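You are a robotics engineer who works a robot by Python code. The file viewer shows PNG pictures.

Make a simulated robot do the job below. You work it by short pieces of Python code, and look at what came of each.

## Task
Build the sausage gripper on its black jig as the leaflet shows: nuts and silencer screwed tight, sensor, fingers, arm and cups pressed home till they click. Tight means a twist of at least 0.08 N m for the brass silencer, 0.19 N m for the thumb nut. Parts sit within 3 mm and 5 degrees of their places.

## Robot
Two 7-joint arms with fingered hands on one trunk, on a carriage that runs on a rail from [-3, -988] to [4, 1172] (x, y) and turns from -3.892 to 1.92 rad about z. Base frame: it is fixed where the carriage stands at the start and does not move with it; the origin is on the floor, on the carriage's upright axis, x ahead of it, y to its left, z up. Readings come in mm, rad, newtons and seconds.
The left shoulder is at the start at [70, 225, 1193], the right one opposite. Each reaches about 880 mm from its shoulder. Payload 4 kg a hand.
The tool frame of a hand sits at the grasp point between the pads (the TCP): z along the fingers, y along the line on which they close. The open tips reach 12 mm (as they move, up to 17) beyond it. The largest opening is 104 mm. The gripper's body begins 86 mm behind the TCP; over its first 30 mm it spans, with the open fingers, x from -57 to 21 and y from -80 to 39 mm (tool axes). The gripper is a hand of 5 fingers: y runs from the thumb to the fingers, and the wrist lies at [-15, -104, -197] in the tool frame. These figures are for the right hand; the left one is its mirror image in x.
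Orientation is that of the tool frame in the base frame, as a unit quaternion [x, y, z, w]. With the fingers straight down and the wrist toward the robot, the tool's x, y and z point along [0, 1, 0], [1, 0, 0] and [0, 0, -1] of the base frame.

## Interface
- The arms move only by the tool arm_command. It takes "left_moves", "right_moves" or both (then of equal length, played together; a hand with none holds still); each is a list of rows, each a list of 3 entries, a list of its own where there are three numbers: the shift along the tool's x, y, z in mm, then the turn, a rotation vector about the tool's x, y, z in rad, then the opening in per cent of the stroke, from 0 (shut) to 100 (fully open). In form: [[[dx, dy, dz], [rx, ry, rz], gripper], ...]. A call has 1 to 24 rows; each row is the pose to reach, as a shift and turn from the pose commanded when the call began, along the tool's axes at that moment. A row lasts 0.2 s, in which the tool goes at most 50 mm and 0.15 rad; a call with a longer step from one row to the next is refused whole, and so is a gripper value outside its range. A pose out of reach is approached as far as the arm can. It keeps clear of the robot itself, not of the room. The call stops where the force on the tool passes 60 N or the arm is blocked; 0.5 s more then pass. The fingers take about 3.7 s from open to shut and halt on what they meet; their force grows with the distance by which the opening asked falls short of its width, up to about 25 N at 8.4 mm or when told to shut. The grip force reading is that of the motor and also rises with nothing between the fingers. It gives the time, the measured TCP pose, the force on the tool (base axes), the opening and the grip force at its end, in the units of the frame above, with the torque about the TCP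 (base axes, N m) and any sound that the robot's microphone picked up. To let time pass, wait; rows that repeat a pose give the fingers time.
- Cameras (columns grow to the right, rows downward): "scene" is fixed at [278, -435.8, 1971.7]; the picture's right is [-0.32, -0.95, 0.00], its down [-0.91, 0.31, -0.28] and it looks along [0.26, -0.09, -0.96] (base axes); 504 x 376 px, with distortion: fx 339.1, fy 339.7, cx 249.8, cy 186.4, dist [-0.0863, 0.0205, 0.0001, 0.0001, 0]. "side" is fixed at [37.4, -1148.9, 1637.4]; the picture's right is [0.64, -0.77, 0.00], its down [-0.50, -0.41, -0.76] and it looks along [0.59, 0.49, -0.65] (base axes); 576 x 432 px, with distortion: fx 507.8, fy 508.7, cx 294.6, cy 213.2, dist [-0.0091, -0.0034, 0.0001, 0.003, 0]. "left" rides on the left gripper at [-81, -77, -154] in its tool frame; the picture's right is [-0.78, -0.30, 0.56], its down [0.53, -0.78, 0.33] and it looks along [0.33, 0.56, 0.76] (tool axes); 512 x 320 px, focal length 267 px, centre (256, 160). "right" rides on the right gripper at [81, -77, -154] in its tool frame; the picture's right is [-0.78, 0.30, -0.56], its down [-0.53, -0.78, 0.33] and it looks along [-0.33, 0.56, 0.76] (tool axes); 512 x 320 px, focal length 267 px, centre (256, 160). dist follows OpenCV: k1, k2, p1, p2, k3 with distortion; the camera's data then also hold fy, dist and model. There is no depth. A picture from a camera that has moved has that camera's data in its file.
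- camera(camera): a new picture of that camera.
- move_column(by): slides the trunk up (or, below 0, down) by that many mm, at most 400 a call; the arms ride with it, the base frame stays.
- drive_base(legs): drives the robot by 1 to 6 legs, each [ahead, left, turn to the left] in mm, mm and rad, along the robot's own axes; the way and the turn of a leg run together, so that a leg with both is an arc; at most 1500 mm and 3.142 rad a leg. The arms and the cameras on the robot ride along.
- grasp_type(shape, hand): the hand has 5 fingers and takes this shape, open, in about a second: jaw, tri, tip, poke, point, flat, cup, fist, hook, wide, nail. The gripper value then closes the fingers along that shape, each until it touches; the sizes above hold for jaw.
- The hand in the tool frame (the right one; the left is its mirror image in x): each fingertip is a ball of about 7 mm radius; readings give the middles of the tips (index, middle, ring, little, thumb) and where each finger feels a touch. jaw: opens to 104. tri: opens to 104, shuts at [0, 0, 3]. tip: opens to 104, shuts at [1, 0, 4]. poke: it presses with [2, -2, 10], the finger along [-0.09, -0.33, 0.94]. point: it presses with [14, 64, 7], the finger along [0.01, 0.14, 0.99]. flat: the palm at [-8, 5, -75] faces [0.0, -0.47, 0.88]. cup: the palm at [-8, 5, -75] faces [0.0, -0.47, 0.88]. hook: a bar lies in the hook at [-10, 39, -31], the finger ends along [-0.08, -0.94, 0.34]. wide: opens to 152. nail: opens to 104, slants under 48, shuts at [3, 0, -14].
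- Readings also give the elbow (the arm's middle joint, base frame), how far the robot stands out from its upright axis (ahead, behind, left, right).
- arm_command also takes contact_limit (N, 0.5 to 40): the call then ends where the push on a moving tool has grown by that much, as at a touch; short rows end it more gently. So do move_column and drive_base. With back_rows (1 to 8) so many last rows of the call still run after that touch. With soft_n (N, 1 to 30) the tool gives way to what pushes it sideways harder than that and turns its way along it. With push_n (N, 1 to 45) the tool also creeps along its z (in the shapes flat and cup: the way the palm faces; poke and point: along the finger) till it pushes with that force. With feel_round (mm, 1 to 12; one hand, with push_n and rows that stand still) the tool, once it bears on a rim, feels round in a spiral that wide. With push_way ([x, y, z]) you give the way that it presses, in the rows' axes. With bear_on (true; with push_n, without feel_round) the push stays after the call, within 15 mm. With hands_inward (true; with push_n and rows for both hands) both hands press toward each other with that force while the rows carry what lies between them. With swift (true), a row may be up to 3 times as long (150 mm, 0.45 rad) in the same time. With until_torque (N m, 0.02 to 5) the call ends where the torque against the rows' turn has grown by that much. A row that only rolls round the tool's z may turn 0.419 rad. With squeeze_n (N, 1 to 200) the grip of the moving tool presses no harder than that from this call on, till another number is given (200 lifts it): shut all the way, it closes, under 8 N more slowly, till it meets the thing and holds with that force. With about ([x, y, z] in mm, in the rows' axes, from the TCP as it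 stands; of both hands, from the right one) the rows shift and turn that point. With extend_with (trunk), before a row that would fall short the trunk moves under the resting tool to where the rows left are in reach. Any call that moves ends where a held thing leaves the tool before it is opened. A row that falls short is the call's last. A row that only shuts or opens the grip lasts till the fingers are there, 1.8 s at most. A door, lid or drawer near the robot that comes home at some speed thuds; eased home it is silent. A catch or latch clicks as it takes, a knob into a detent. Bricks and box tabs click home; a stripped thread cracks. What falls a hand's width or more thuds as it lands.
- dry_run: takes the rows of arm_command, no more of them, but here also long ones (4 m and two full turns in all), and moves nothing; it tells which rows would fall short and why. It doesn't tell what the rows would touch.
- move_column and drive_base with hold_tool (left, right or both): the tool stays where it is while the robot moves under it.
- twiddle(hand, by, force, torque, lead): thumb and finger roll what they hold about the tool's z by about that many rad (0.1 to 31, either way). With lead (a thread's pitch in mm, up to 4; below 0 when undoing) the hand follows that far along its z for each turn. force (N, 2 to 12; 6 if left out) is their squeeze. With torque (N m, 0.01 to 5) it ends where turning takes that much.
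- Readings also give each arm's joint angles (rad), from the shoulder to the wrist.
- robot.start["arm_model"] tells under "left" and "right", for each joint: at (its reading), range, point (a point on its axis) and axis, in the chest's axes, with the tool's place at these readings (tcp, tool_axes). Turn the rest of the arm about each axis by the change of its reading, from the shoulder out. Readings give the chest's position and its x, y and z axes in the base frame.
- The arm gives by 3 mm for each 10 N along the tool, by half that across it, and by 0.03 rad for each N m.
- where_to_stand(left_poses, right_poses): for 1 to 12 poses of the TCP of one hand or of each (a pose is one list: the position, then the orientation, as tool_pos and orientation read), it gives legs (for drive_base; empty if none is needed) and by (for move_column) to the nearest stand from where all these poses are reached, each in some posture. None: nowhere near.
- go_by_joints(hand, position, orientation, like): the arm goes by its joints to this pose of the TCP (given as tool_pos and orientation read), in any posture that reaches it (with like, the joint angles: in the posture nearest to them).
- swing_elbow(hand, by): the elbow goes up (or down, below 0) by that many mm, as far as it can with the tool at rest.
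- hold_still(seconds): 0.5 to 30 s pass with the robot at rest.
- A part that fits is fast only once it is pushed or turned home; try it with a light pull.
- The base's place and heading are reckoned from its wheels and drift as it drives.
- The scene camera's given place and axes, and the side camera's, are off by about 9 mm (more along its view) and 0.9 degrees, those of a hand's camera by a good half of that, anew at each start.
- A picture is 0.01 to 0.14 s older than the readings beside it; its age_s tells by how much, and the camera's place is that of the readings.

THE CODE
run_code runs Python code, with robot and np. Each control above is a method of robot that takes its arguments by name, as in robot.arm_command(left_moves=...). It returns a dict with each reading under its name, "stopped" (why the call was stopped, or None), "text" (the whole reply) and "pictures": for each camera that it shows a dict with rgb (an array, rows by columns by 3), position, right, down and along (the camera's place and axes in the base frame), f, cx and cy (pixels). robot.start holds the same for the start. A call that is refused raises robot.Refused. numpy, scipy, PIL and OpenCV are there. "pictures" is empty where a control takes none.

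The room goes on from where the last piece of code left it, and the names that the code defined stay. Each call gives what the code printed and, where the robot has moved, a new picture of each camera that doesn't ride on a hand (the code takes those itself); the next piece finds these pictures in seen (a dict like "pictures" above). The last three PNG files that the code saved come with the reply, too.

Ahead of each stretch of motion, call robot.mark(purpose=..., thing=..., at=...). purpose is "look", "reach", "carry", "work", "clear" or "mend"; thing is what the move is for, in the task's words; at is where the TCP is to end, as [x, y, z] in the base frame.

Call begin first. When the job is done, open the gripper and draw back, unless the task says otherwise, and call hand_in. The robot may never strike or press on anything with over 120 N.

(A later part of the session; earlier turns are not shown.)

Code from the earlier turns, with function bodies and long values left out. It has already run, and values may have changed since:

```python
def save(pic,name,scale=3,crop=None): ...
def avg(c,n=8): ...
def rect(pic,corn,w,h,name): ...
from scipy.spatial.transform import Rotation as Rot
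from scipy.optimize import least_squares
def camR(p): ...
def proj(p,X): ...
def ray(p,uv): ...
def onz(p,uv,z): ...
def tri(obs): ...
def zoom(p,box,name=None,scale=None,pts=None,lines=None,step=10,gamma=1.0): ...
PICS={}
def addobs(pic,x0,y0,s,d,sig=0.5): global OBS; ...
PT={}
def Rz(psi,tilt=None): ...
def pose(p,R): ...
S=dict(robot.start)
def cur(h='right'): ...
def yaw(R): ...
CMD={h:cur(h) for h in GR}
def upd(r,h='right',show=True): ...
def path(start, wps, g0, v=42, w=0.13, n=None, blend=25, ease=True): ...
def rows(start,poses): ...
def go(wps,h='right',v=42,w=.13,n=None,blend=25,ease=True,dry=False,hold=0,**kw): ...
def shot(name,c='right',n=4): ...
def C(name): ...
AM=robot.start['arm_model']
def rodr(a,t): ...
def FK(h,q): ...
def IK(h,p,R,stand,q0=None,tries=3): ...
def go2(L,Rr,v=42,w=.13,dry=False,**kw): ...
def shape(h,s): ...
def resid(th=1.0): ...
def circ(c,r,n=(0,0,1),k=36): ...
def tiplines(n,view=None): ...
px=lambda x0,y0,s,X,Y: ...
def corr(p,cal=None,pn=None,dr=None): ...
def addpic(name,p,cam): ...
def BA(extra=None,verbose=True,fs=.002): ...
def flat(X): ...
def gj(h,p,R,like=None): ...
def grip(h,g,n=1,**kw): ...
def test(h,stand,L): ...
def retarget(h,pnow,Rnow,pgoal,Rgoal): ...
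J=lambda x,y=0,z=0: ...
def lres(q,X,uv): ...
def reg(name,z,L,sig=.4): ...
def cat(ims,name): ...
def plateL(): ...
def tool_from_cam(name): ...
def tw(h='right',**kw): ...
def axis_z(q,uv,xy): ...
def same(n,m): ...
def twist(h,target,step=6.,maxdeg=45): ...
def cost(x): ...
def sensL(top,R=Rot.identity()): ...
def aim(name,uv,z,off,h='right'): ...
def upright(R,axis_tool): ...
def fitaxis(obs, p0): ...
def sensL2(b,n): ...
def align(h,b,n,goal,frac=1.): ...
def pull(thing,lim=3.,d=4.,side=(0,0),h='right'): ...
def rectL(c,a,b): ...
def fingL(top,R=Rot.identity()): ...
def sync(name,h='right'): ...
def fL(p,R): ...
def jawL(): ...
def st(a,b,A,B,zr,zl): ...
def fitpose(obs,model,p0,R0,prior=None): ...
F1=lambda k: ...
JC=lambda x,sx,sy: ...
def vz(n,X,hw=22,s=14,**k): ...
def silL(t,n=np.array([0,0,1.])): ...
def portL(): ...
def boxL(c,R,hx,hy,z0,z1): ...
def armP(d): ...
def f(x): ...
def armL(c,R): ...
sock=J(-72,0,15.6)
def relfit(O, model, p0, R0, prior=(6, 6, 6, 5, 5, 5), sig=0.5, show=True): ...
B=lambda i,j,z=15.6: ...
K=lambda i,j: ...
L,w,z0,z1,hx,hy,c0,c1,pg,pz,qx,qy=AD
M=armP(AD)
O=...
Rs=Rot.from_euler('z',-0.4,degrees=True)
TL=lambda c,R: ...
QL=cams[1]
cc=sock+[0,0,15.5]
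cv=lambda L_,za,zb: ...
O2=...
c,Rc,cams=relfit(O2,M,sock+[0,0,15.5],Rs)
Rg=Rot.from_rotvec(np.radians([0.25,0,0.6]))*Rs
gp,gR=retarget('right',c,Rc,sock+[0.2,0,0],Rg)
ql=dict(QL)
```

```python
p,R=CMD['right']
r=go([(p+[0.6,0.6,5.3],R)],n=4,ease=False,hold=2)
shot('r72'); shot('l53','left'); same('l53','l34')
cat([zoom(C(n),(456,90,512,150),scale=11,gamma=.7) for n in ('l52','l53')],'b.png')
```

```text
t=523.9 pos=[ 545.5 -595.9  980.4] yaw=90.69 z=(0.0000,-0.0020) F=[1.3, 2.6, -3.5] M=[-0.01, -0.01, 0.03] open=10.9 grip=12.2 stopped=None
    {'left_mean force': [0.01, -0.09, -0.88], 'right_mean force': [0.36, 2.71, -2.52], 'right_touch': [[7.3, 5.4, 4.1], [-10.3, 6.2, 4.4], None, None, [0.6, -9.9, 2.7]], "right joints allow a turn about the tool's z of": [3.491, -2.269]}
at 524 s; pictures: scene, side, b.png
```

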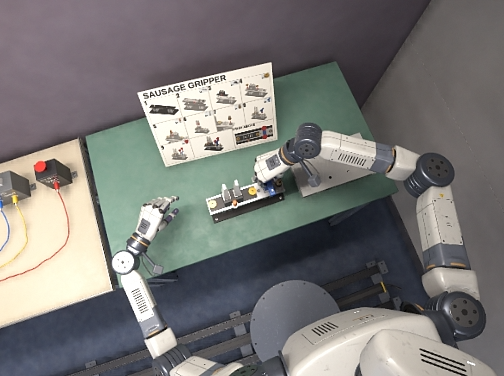

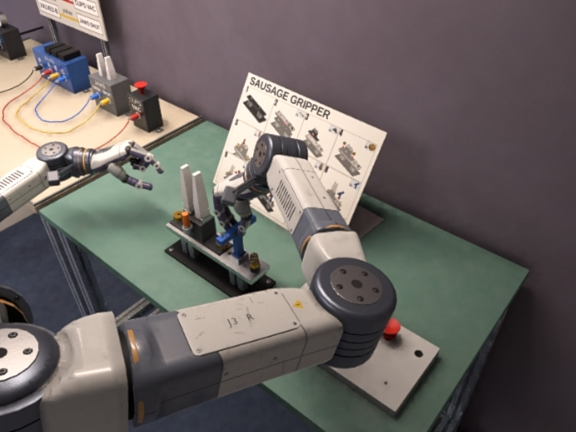

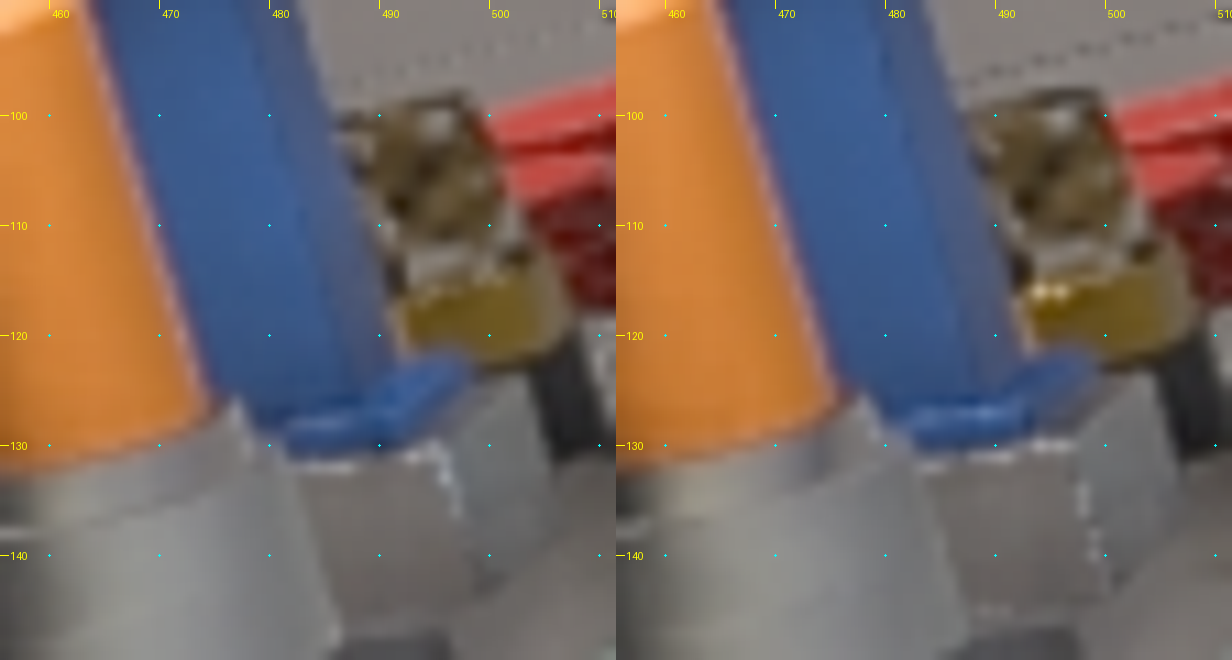

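```python
p,R=CMD['right']
robot.mark(purpose='clear',thing='blue arm',at=[float(p[0]),float(p[1]),float(p[2]+50)])
grip('right',40)
c1,c2=PT['cup1'],PT['cup2']
out=[]
for n in PICS:
    q=C(n); H,W=q['rgb'].shape[:2]
    for k,X in ((1,c1),(2,c2)):
        u,v=proj(q,X-[0,0,15]); dv=X-q['position']; d=dv@np.array(q['along'])
        if d>0 and 15<u<W-15 and 15<v<H-15 and n[0]=='r': out.append((round(np.degrees(np.arctan2(-dv[2],np.hypot(*dv[:2])))),n,k,round(u),round(v),round(d)))
print(sorted(out)[:50])
cat([vz('s17',(c1+c2)/2-[0,0,15],hw=30,s=12,gamma=.55),zoom(C('l39'),(476,85,512,135),scale=14,gamma=.55)],'a.png')
```

```text
t=525.5 pos=[ 545.7 -595.4  981.7] yaw=90.57 z=(0.0020,0.0000) F=[-0.6, 0.5, -0.4] M=[-0.02, 0.0, 0.01] open=41.7 grip=0.1 stopped=None
    {'left_mean force': [-0.15, -0.12, -0.18], 'right_mean force': [0.43, 0.73, -1.13], "right joints allow a turn about the tool's z of": [3.491, -2.269]}
[[7.7, 28.5, 3.5], [-9.4, 27.2, 3.6], [-25.0, -6.4, -56.5], [-37.9, -8.3, -62.8], [-0.6, -28.6, 3.3]]
[(22, 'r26', 2, 426, 220, 427), (22, 'r27', 2, 387, 122, 460), (23, 'r22', 2, 437, 294, 385), (23, 'r23', 2, 439, 294, 384), (23, 'r24', 2, 439, 294, 384), (23, 'r25', 2, 440, 295, 382), (24, 'r21', 2, 428, 293, 396), (24, 'r26', 1, 407, 213, 398), (24, 'r27', 1, 371, 125, 424), (25, 'r23', 1, 416, 280, 364), (25, 'r24', 1, 417, 280, 364), (25, 'r25', 1, 418, 280, 362), (26, 'r22', 1, 415, 280, 365), (27, 'r21', 1, 406, 279, 376), (28, 'r47', 2, 402, 271, 522), (30, 'r46', 2, 388, 274, 542), (31, 'r47', 1, 384, 264, 498), (32, 'r65', 1, 374, 285, 321), (32, 'r66', 1, 374, 283, 322), (33, 'r46', 1, 370, 267, 518), (34, 'right0', 2, 358, 225, 678), (36, 'right0', 1, 343, 215, 658), (38, 'r29', 2, 266, 101, 224), (40, 'r49', 2, 331, 288, 301), (41, 'r43', 2, 318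, 265, 258), (42, 'r28', 2, 251, 109, 241), (42, 'r44', 2, 318, 265, 258), (43, 'r68', 1, 255, 120, 288), (44, 'r48', 2, 310, 284, 324), (46, 'r30', 2, 234, 117, 261), (46, 'r45', 2, 295, 267, 281), (46, 'r49', 1, 295, 269, 280), (47, 'r16', 2, 261, 155, 399), (48, 'r67', 1, 239, 135, 317), (49, 'r29', 1, 227, 136, 187), (49, 'r43', 1, 275, 241, 237), (50, 'r42', 2, 281, 271, 309), (50, 'r44', 1, 274, 241, 237), (50, 'r48', 1, 275, 266, 304), (51, 'r68', 2, 238, 161, 256), (52, 'r16', 1, 227, 149, 367), (53, 'r28', 1, 213, 142, 205), (54, 'r45', 1, 254, 245, 261), (56, 'r67', 2, 222, 173, 286), (57, 'r30', 1, 196, 148, 225), (57, 'r42', 1, 243, 252, 289), (58, 'r10', 1, 238, 268, 369), (58, 'r11', 1, 238, 268, 369), (58, 'r12', 1, 238, 268, 369), (58, 'r13', 1, 238, 267, 370)]
at 525 s; pictures: scene, side, a.png
```

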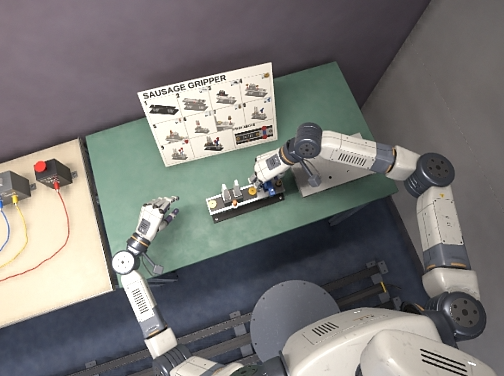

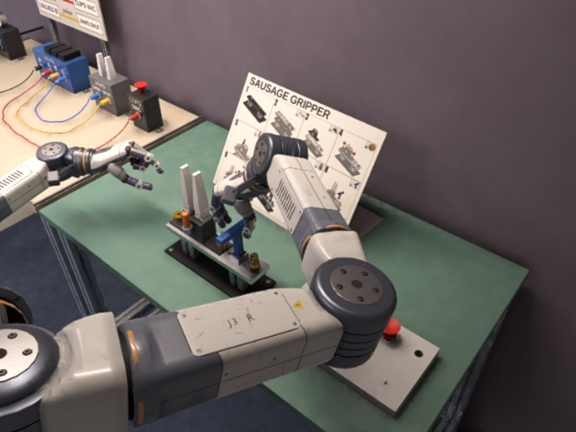

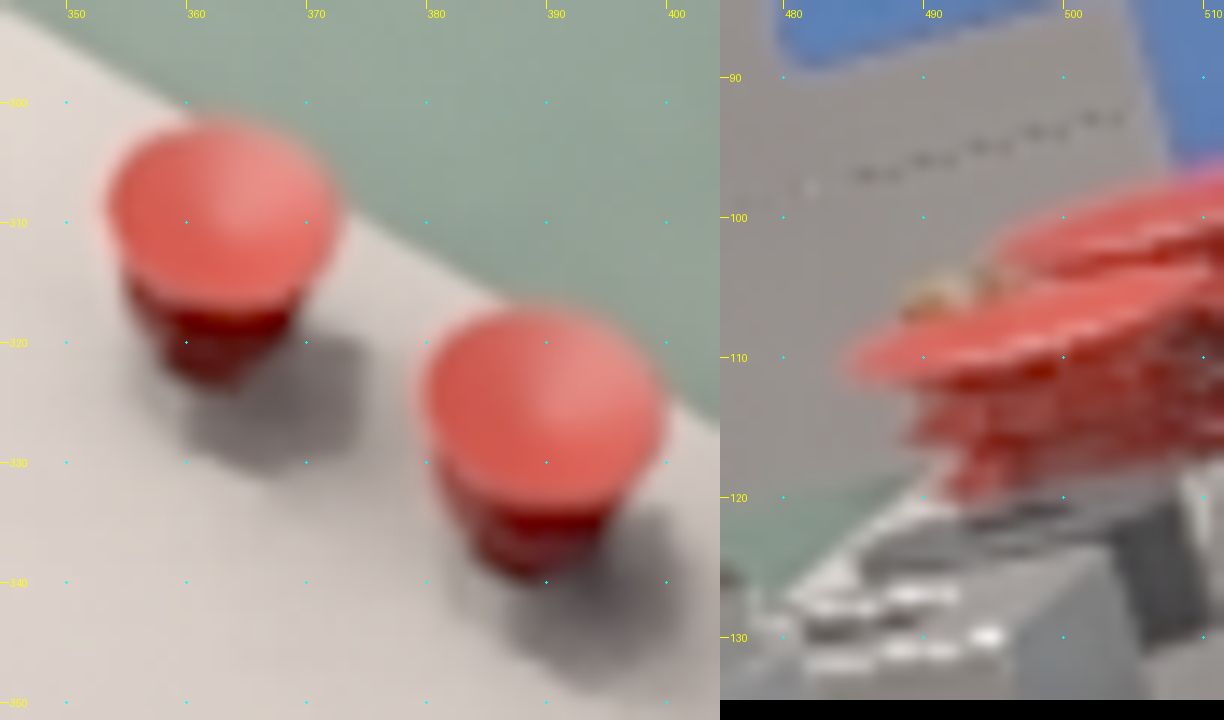

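```python
CP=[(0,10),(12,10),(16,14),(24,14.5),(35,17.5)]
def cupL(b,n=np.array([0,0,1.])): return [circ(np.array(b)+h*np.array(n),r_,n) for h,r_ in CP]
b1=np.array([c1[0],c1[1],843.5]); b2=np.array([c2[0],c2[1],843.5])
Ls=[('r29',b2),('r28',b2),('r30',b2),('r29',b1)]
cat([vz(n,b+[0,0,20],hw=32,s=7,gamma=.5) for n,b in Ls[:3]],'a.png')
cat([vz(n,b+[0,0,20],hw=32,s=7,gamma=.5,lines=cupL(b)) for n,b in Ls[:3]],'b.png')
out=[]
for n in PICS:
    q=C(n); H,W=q['rgb'].shape[:2]
    u,v=proj(q,b1+[0,0,20]); dv=b1-q['position']; d=dv@np.array(q['along'])
    if d>0 and 10<u<W-10 and 10<v<H-10 and n[0]=='l': out.append((n,round(u),round(v),round(d)))
print(out)
```

```text
[('l2', 387, 60, 548), ('l23', 499, 115, 491), ('l24', 499, 116, 492), ('l25', 499, 115, 491), ('l26', 499, 115, 491), ('l27', 499, 115, 491), ('l28', 499, 115, 491), ('l29', 499, 115, 491), ('l30', 499, 115, 491), ('l31', 497, 115, 493), ('l32', 497, 115, 493), ('l33', 497, 115, 493), ('l34', 497, 115, 493), ('l35', 497, 115, 493), ('l36', 497, 115, 493), ('l37', 497, 115, 493), ('l38', 497, 115, 493), ('l39', 497, 115, 493), ('l40', 497, 115, 493), ('l41', 497, 115, 493), ('l42', 497, 115, 493), ('l43', 497, 115, 493), ('l44', 497, 115, 493), ('l45', 497, 115, 493), ('l46', 497, 115, 493), ('l47', 497, 115, 493), ('l48', 497, 115, 493), ('l49', 497, 115, 493), ('l50', 497, 115, 493), ('l51', 497, 115, 493), ('l52', 497, 115, 493), ('l53', 497, 115, 493)]
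at 525 s; pictures: a.png, b.png
```

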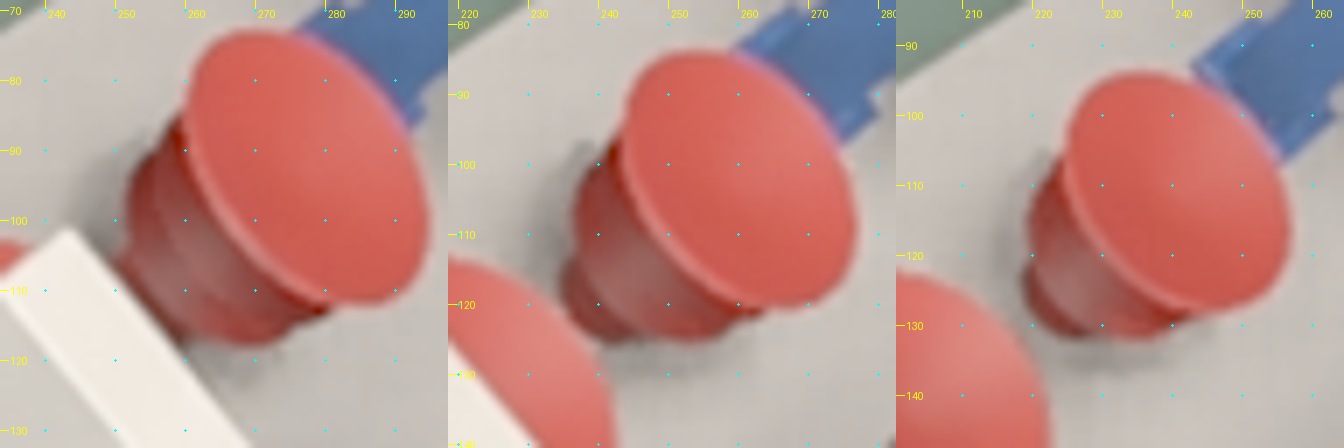

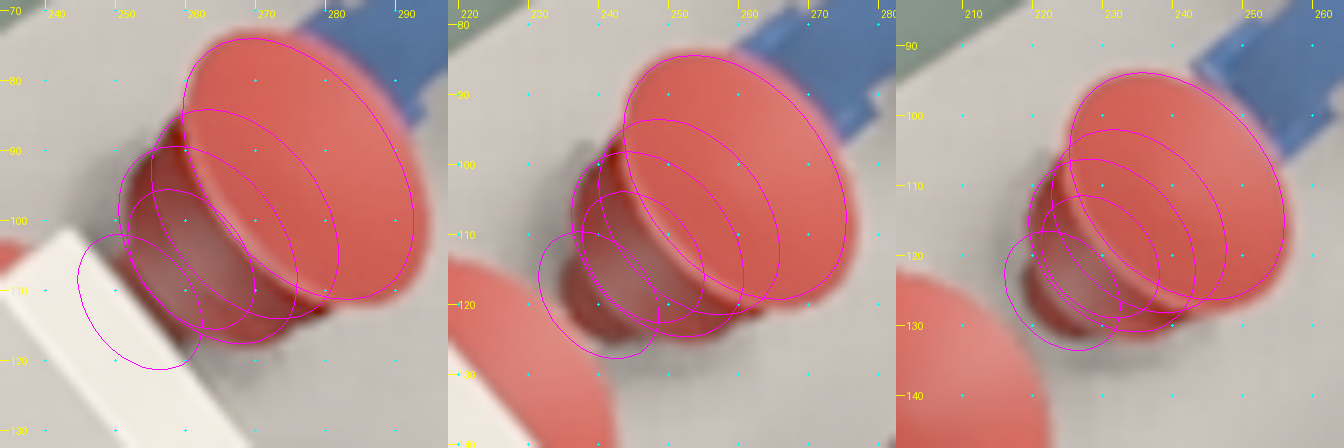

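```python
CP=[(0,7.5),(17,13.5),(26,14.5),(35,18.2)]
Rcup=lambda ps:Rz(ps)*Rot.from_euler('x',-4,degrees=True)
p,R=CMD['right']
robot.mark(purpose='reach',thing='first cup',at=[float(b1[0]),float(b1[1]),867.])
r=go([(p+[0,0,45],R,44),(np.array([590,-780,985.]),Rcup(55),50),(b1+[0,0,90],Rcup(35)),(b1+[0,0,58],Rcup(35))])
shot('r73'); shot('l54','left'); same('l54','l34'); shot('s24','side')
zoom(C('r73'),(170,150,310,270),'a.png',scale=8,gamma=.7,lines=cupL(b1))
ql=dict(QL); ql['rgb']=C('l54')['rgb']
zoom(ql,(380,20,512,160),'b.png',scale=7,gamma=.7,lines=TL(sock,Rs)[:6])
zoom(C('s24'),(202,204,272,274),'c.png',scale=14,gamma=.8,lines=armL(sock,Rs))
```

```text
t=528.1 pos=[ 609.2 -858.5  901.6] yaw=34.91 z=(0.0517,0.0429) F=[0.2, 0.6, 0.5] M=[-0.03, 0.01, -0.01] open=51.4 grip=0.1 stopped=None
    {"right joints allow a turn about the tool's z of": [3.142, -2.618]}
at 528 s; pictures: scene, side, a.png, b.png, c.png
```

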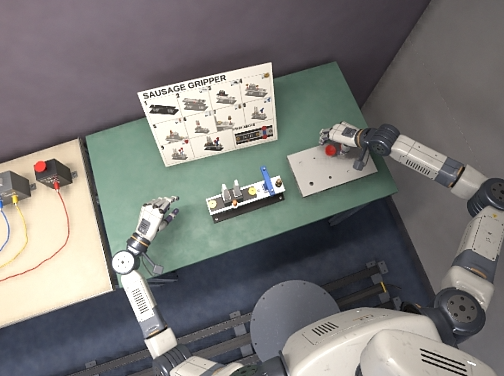

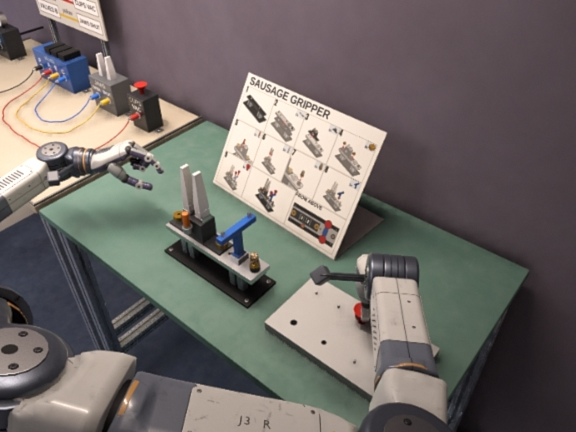

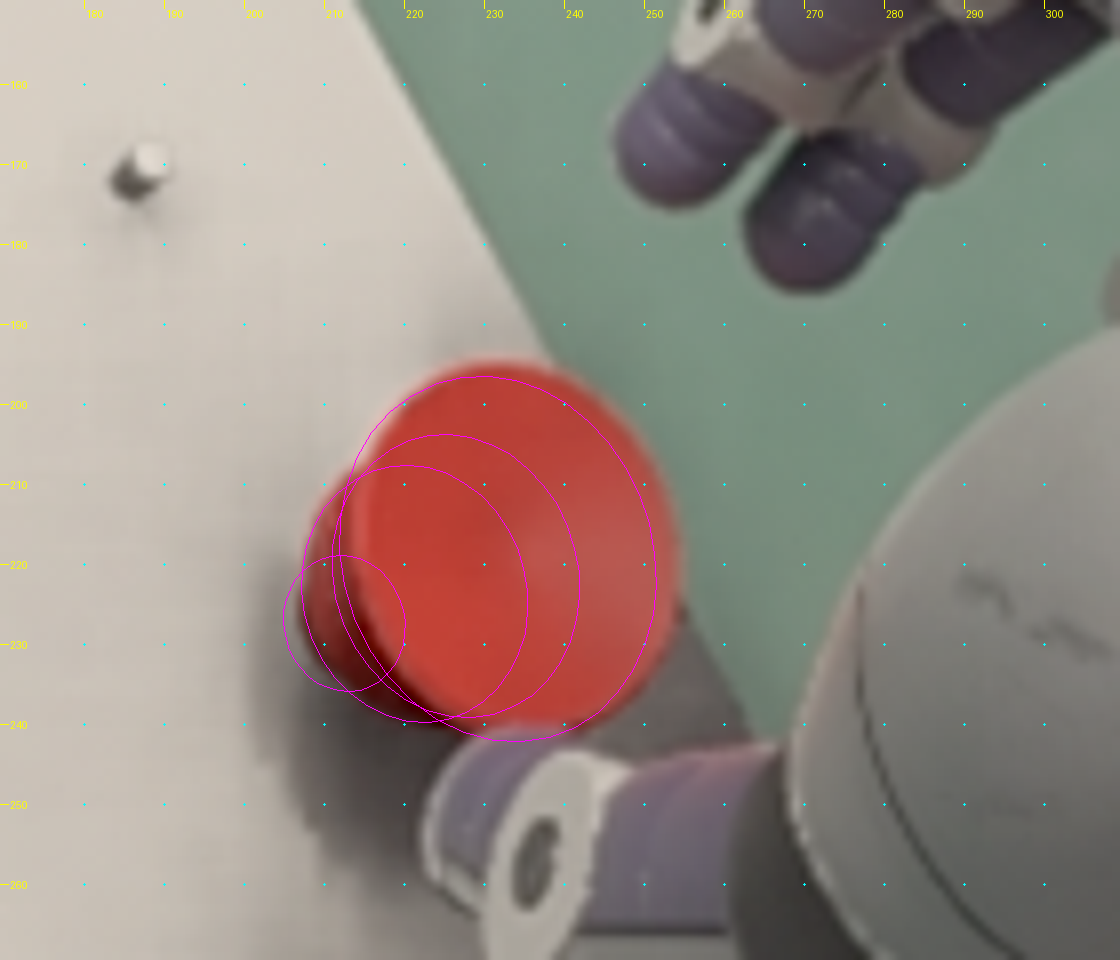

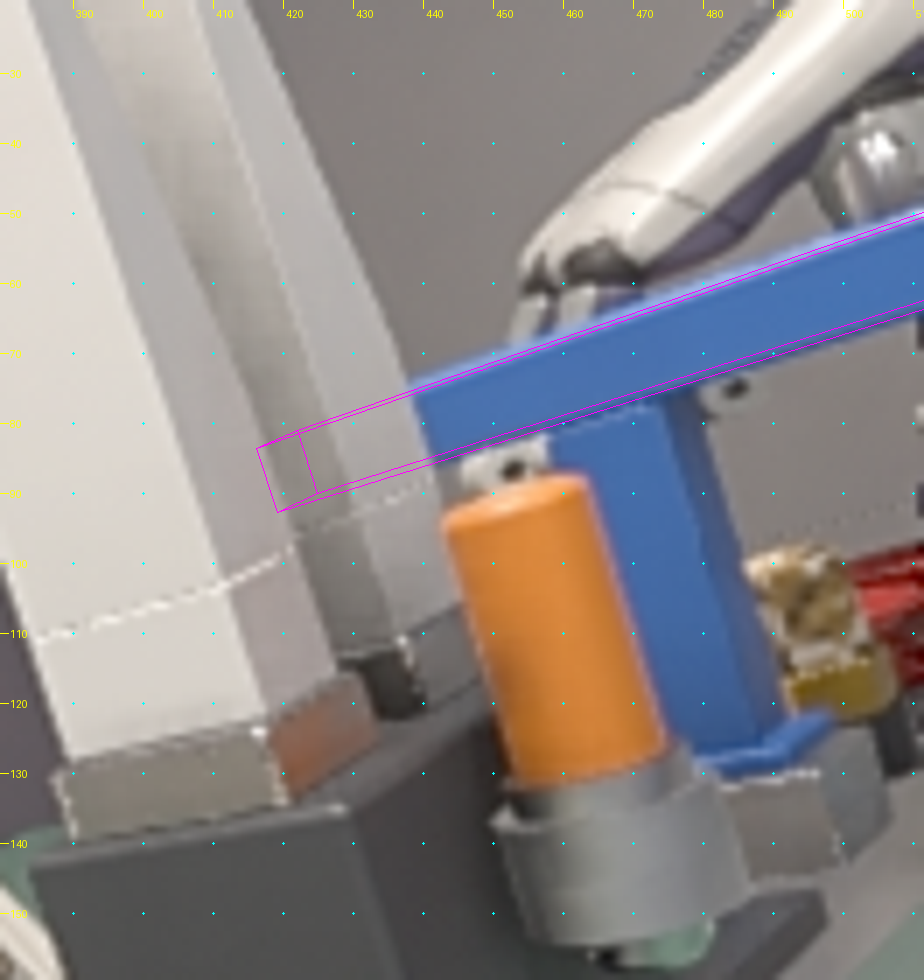

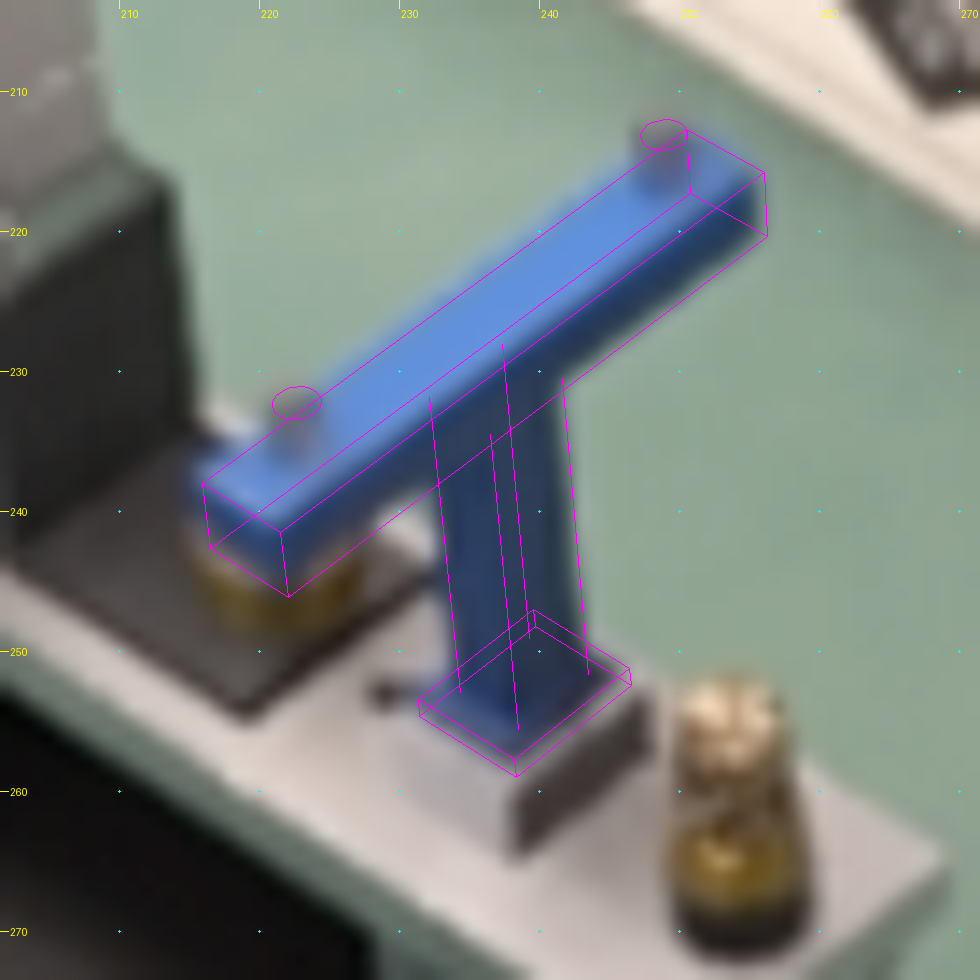

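```python
from scipy.ndimage import map_coordinates, gaussian_filter1d
def rimpts(q,c,r0,n=(0,0,1),win=4.,k=72):
    a=q['rgb'].astype(float); red=a[...,0]-0.5*(a[...,1]+a[...,2]); uv=proj(q,circ(c,r0,n,k))[:-1]; cc=proj(q,np.array(c,float)); out=[]
    for P in uv:
        d=(P-cc)/np.linalg.norm(P-cc); t=np.arange(-win-2,win+2,.2); X=P+t[:,None]*d
        if X.min()<1 or X[:,0].max()>a.shape[1]-2 or X[:,1].max()>a.shape[0]-2: continue
        v=map_coordinates(red,[X[:,1],X[:,0]],order=3); g=-gaussian_filter1d(v,3,order=1); i=10+np.argmax(g[10:-10])
        if v[i-9]>70 and v[i+9]<25: out.append(X[i])
    return np.array(out)
def rimres(q,pts,c,r_,n=(0,0,1)):
    E=proj(q,circ(c,r_,n,240)); d=np.linalg.norm(pts[:,None]-E[None,:-1],axis=2); i=d.argmin(1); t=E[i+1]-E[i]; nn=np.c_[t[:,1],-t[:,0]]/np.linalg.norm(t,axis=1)[:,None]
    return ((pts-E[i])*nn).sum(1)
def fitrim(names,c):
    Q=[C(n) for n in names]; P=[rimpts(q,c,18.3) for q in Q]; print([len(p) for p in P])
    def f(x): return np.concatenate([rimres(q,p,x[:3]+x[4+3*i:7+3*i],x[3])/.8 for i,(q,p) in enumerate(zip(Q,P)) if len(p)]+[x[4:]])
    s=least_squares(f,np.r_[c,18.3,np.zeros(3*len(Q))],loss='soft_l1'); print(s.x); return s.x
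x2=fitrim(['r28','r29','r30','r67','s17','r54','r36'],c2+[0,0,1.5]); x1=fitrim(['r73','r67','s17','r30','r68','r28'],c1+[0,0,1.5])
```

```text
[54, 54, 56, 60, 25, 43, 50]
[ 605.14 -917.48  879.53   18.66   -0.06    0.01   -0.29   -0.12   -0.5     0.13   -0.14    0.44   -0.84   -0.15   -0.05   -0.18   -0.1    -0.34   -0.18
    0.58   -0.16    0.52    0.06    0.68    0.95]
[55, 48, 24, 52, 47, 40]
[ 605.97 -859.29  879.04   18.55    0.87    0.14    1.89   -0.29   -0.2    -0.82   -0.07   -0.15   -0.12   -0.63    0.23   -0.16    0.8    -0.23   -0.43
   -0.43    0.21    0.47]
at 528 s; pictures: none, as the robot has not moved
```

```python
CP=[(0,7.3),(17,13.5),(26,14.5),(35.8,18.5)]
tl,tR=tool_from_cam('r73'); rim=x1[:3]+x1[4:7]; print(tl,cur()[0],CMD['right'][0])
Rg=Rcup(35); g=CMD['right'][0]+(rim-[0,0,15.8])-(tl+Rg.apply([0,0,3.5])); g0=x1[:3]-[0,0,15.8]-Rg.apply([0,0,3.5]); print(g,g0)
g=(g*2+g0)/3
r=go([(g,Rg,48)],v=14,contact_limit=5)
shot('r74')
if not r['stopped']: r=grip('right',0,n=3,squeeze_n=10)
shot('r75')
cat([zoom(C(n),(205,160,300,262),scale=7,gamma=.7,lines=cupL(b1)[-1:]) for n in ('r74','r75')],'a.png')
```

```text
[ 609.55 -857.79  903.47] [ 609.2 -858.5  901.6] [ 605.81 -859.3   901.5 ]
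[ 602.9  -860.8   866.65] [ 605.77 -859.43  866.73]
t=530.0 pos=[ 605.4 -858.8  867.9] yaw=35.07 z=(0.0543,0.0438) F=[0.1, 0.9, 0.1] M=[-0.01, 0.0, -0.01] open=50.1 grip=0.1 stopped=None
    {"right joints allow a turn about the tool's z of": [0.0, 0.0]}
t=532.2 pos=[ 605.2 -858.8  867.9] yaw=34.91 z=(0.0526,0.0447) F=[0.8, 0.4, -0.5] M=[-0.01, 0.04, 0.02] open=23.1 grip=9.7 stopped=None
    {'left_mean force': [-0.06, -0.2, -0.05], 'right_mean force': [-0.07, -0.16, 0.06], 'right_touch': [[6.4, 12.9, 2.8], [-7.1, 14.3, 2.6], None, None, [-0.5, -15.4, 2.9]], "right joints allow a turn about the tool's z of": [0.0, 0.0]}
[[7.8, 16.7, 3.9], [-9.3, 17.6, 3.7], [-24.6, -7.4, -63.0], [-36.3, -8.1, -68.2], [0.0, -20.6, 3.0]]
at 532 s; pictures: scene, side, a.png
```

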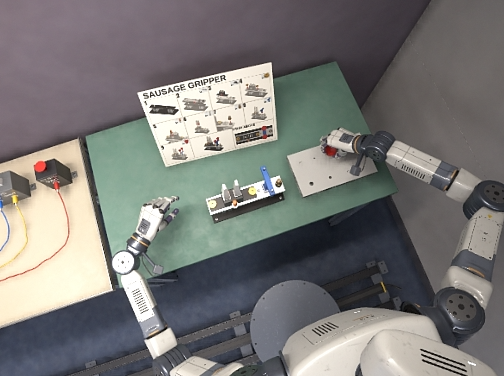

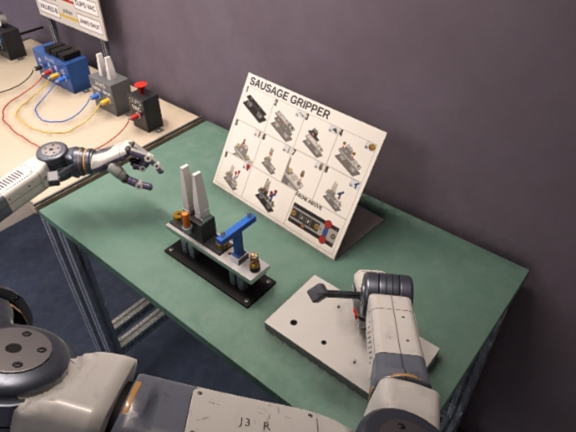

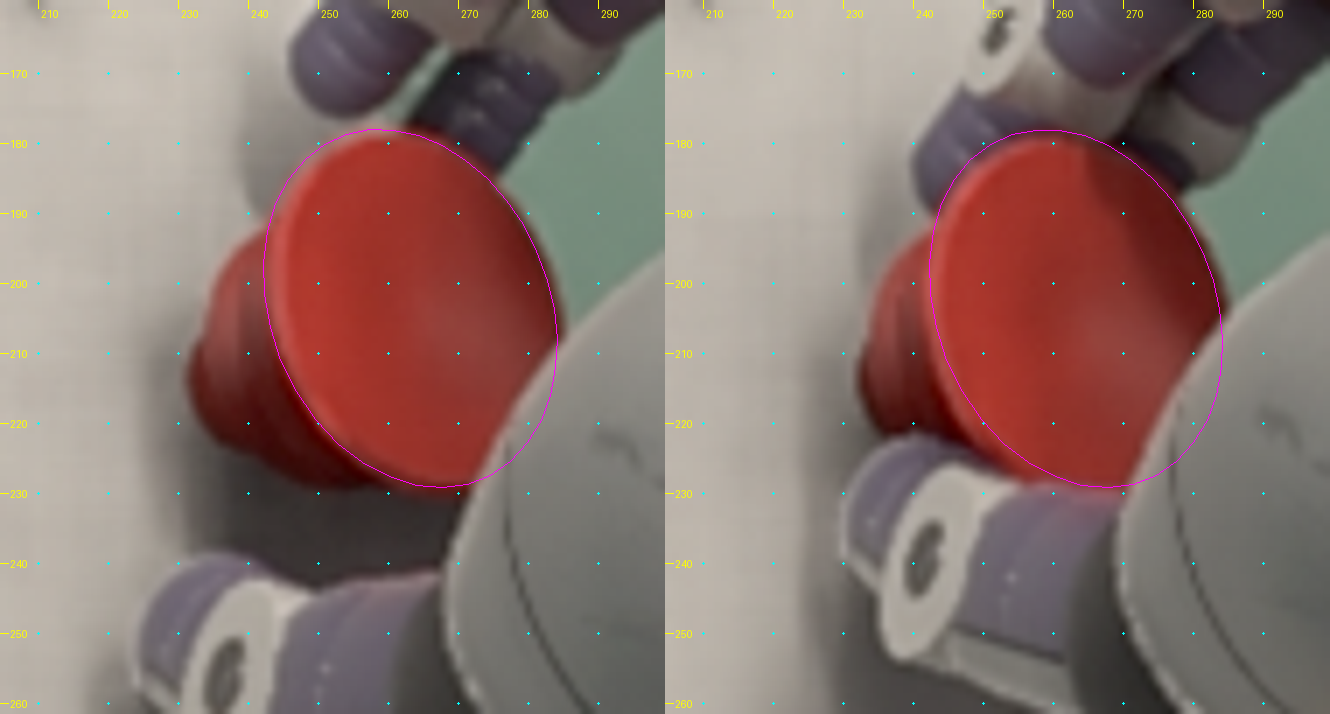

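```python
p,R=CMD['right']; print(S['right_joint angles'],AM['right']['range'])
pegF=J(-72,36.1,15.6+73.5); pegN=J(-72,-36.1,15.6+73.5)
offT=R.inv().apply(np.array([x1[0],x1[1],843.5])-cur()[0]); print(offT)
Rg=Rcup(70); gF=pegF-Rg.apply(offT)
W=[(p+[0,0,60],R),(np.array([595,-720,1030.]),Rcup(55)),(gF+[0,-10,48],Rg),(gF+[0,0,24],Rg)]
ps=path(CMD['right'],[(a,b,0) for a,b in [(p+[0,0,14],R)]+W],0); d=robot.dry_run(right_moves=rows(CMD['right'],ps)); print(d['text'])
if d['text'].startswith('every row'):
    robot.mark(purpose='carry',thing='first cup',at=[float(x) for x in gF])
    r=go([(p+[0,0,14],R)],v=5,ease=False,contact_limit=6)
    if not r['stopped']: r=go(W,v=36)
    shot('r76'); shot('l55','left'); same('l55','l34'); shot('s25','side')
    zoom(C('r76'),(170,160,300,262),'a.png',scale=9,gamma=.7,lines=armL(sock,Rs)[:2]+armL(sock,Rs)[-2:])
    zoom(C('s25'),(212,176,282,246),'c.png',scale=14,gamma=.7)
    zoom(C('l55'),(380,0,512,110),'b.png',scale=7,gamma=.7)
```

```text
[1.11, 0.972, -1.482, 1.539, 1.349, -0.559, -0.04] [[-1.15192, 2.96706], [-0.40143, 2.56563], [-2.56563, 2.56563], [0.03491, 2.51327], [-2.86234, 2.86234], [-2.00713, 2.00713], [-3.00197, 3.00197]]
[-0.84 -1.35 24.37]
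every row is in reach
right fingertips at the last pose, as now bent (base frame): [[580.0, -577.0, 1026.0], [597.0, -582.0, 1026.0], [602.0, -615.0, 1091.0], [612.0, -620.0, 1096.0], [575.0, -615.0, 1025.0]]
t=533.2 pos=[ 603.9 -859.2  880.7] yaw=34.80 z=(0.0536,0.0464) F=[0.1, -0.6, 0.4] M=[-0.02, 0.02, -0.01] open=23.1 grip=8.5 stopped=None
    {'right_touch': [[6.5, 13.5, 2.9], [-7.0, 14.1, 3.4], None, None, [0.5, -15.6, 2.4]], "right joints allow a turn about the tool's z of": [3.142, -2.618]}
t=536.1 pos=[ 582.7 -595.8 1029.4] yaw=70.30 z=(0.0238,0.0668) F=[-0.8, -0.7, -0.7] M=[-0.01, -0.02, -0.02] open=23.1 grip=9.2 stopped=None
    {'right_touch': [[5.0, 13.1, 2.0], [-5.8, 13.8, 3.3], None, None, [1.5, -14.4, 2.3]], "right joints allow a turn about the tool's z of": [3.491, -1.92]}
at 536 s; pictures: scene, side, a.png, c.png, b.png
```

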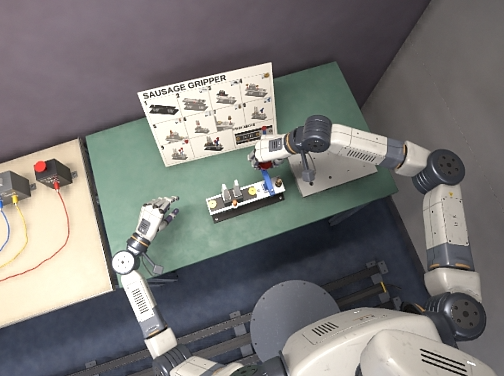

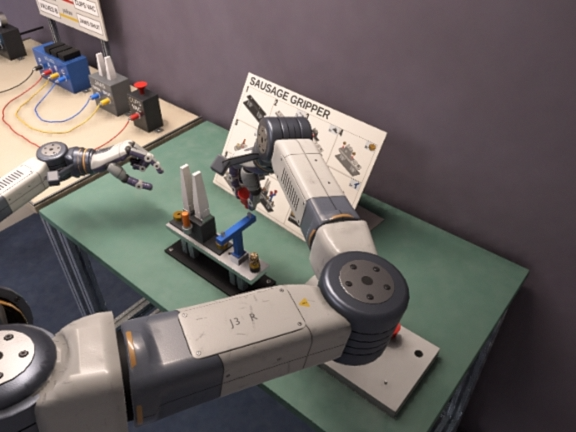

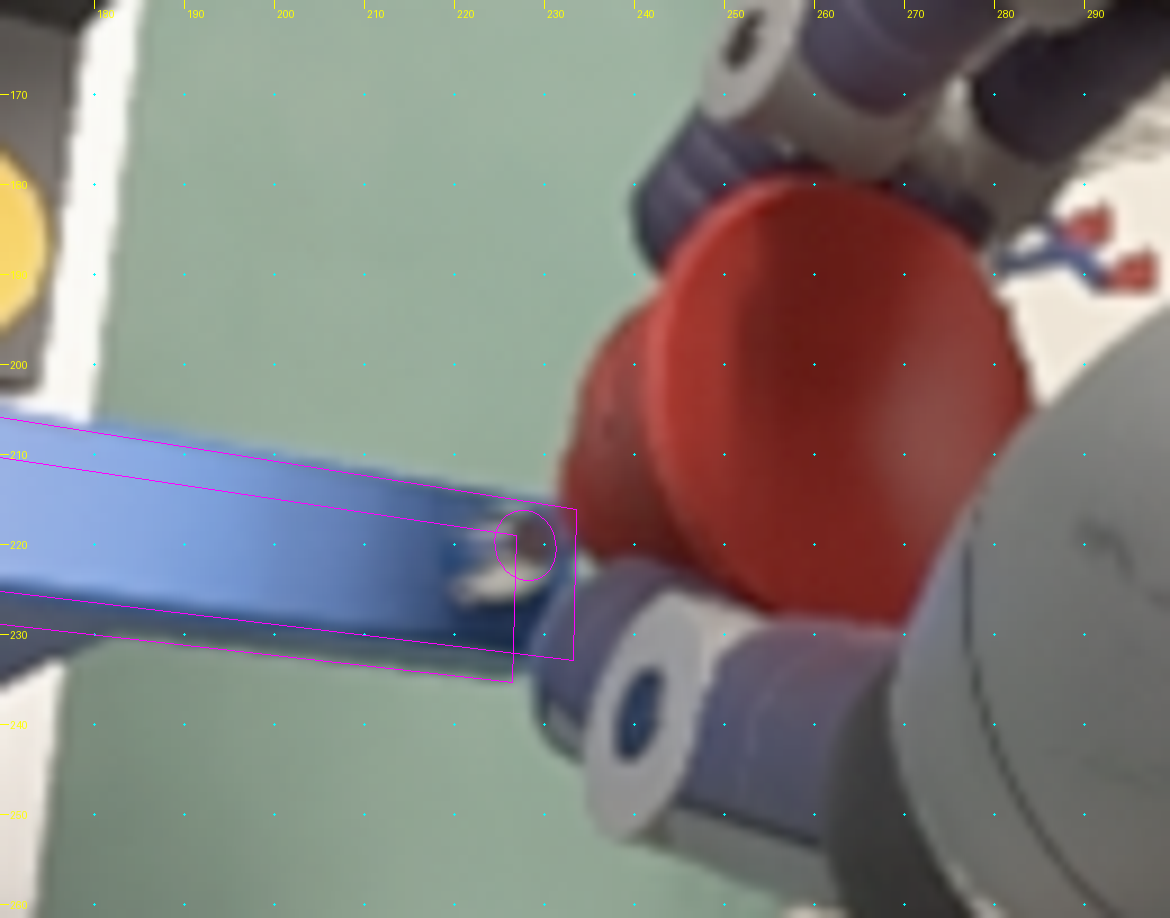

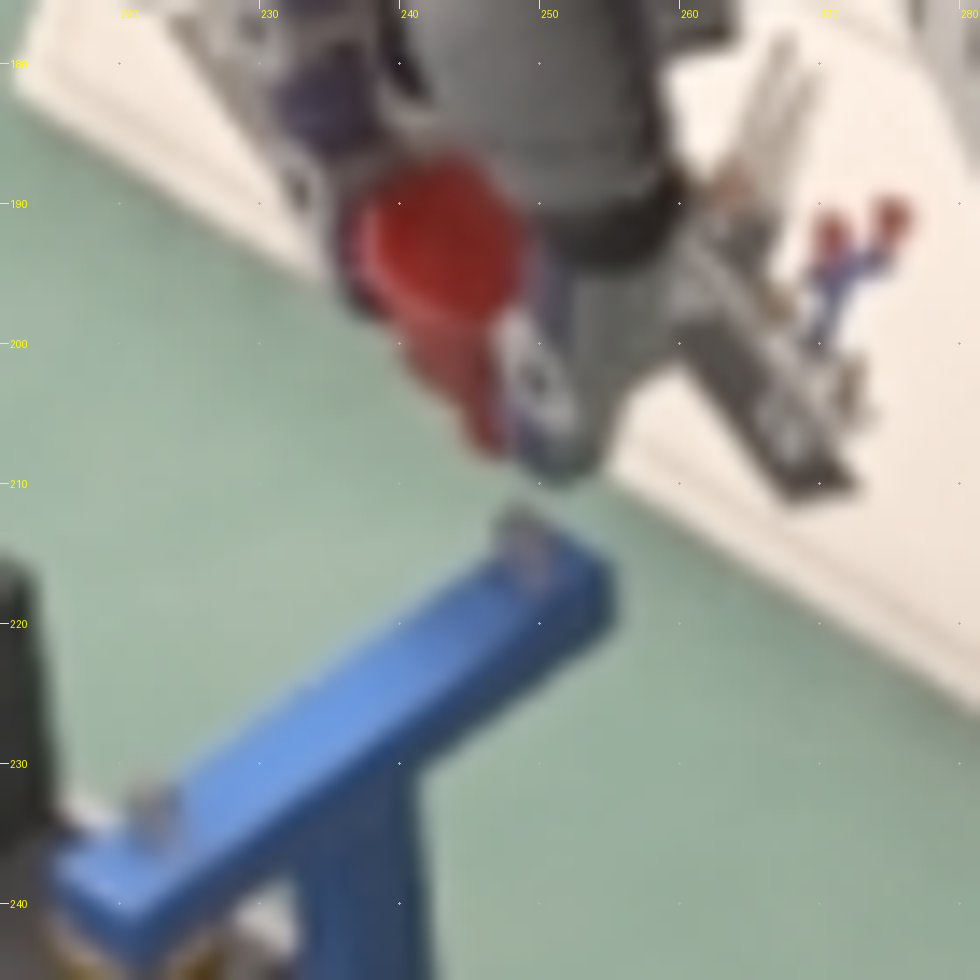

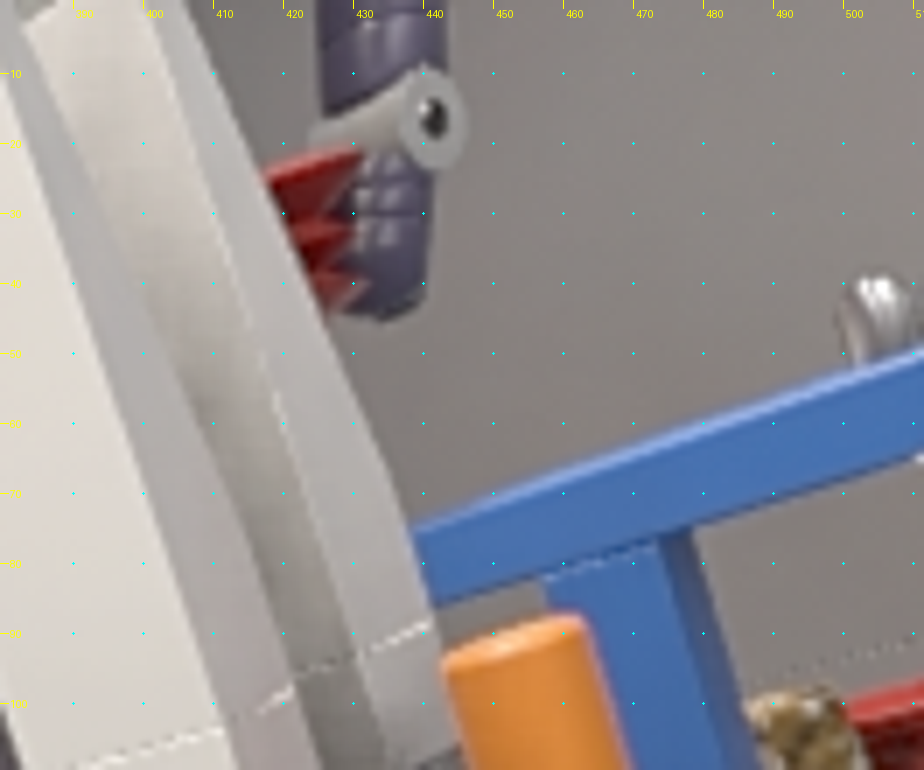

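```python
def rim1(q,c,z,r_=18.5,n=(0,0,1)):
    P=rimpts(q,c,r_); f=lambda x:rimres(q,P,[x[0],x[1],z],r_,n)
    s=least_squares(f,c[:2],loss='soft_l1',f_scale=.3); print(len(P),'rms',np.sqrt(np.mean(s.fun**2)),'mean',s.fun.mean()); return np.r_[s.x,z]
for n in ('r74','r75'):
    c=rim1(C(n),x1[:3],879.3); tl,tR=tool_from_cam(n); print(n,c,tl,tR.inv().apply(c-tl))
tl,tR=tool_from_cam('r76'); c=rim1(C('r76'),pegF+[0,0,24+35.8],tl[2]+11.7); print(c,tl,tR.inv().apply(c-tl))
pk=onz(C('r76'),px(170,160,9,533,541),pegF[2]+10.7); print('peg',pk,pk-pegF,'cup-peg',c-pk)
b=c-[0,0,35.8]
cat([zoom(C('r75'),(215,170,295,240),scale=8,gamma=.7,lines=cupL(rim1(C('r75'),x1[:3],879.3)-[0,0,35.8])),zoom(C('r76'),(215,170,295,240),scale=8,gamma=.7,lines=cupL(b))],'a.png')
bb=b-pk+pegF+[0,0,10.7]
ql=dict(QL); ql['rgb']=C('l55')['rgb']
cat([zoom(C('s25'),(230,180,264,224),scale=18,gamma=.7,lines=cupL(bb)+armL(sock,Rs)[-2:]),zoom(ql,(400,10,512,100),scale=6,gamma=.7,lines=cupL(bb)+armL(sock,Rs)[-2:])],'b.png')
zoom(C('r76'),(100,180,245,245),'c.png',scale=9,gamma=.7,lines=armL(sock,Rs)[1:2]+armL(sock,Rs)[-2:])
```

```text
37 rms 1.4464300512296013 mean 0.3265504562156911
r74 [ 606.17 -859.54  879.3 ] [ 604.44 -858.52  866.96] [ -1.79   1.68 -12.26]
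25 rms 1.191141016569951 mean 0.009041309009829863
r75 [ 604.98 -859.84  879.3 ] [ 604.29 -858.45  867.02] [ -1.5    0.62 -12.27]
22 rms 1.6095374709676298 mean -0.7648988205491705
[ 583.91 -595.43 1041.12] [ 581.8  -595.58 1029.42] [ -1.93   1.7  -11.61]
peg [ 583.53 -596.51  991.71] [ 0.77  0.49 10.7 ] cup-peg [ 0.38  1.08 49.41]
25 rms 1.191141016569951 mean 0.009041309009829863
at 536 s; pictures: a.png, b.png, c.png
```

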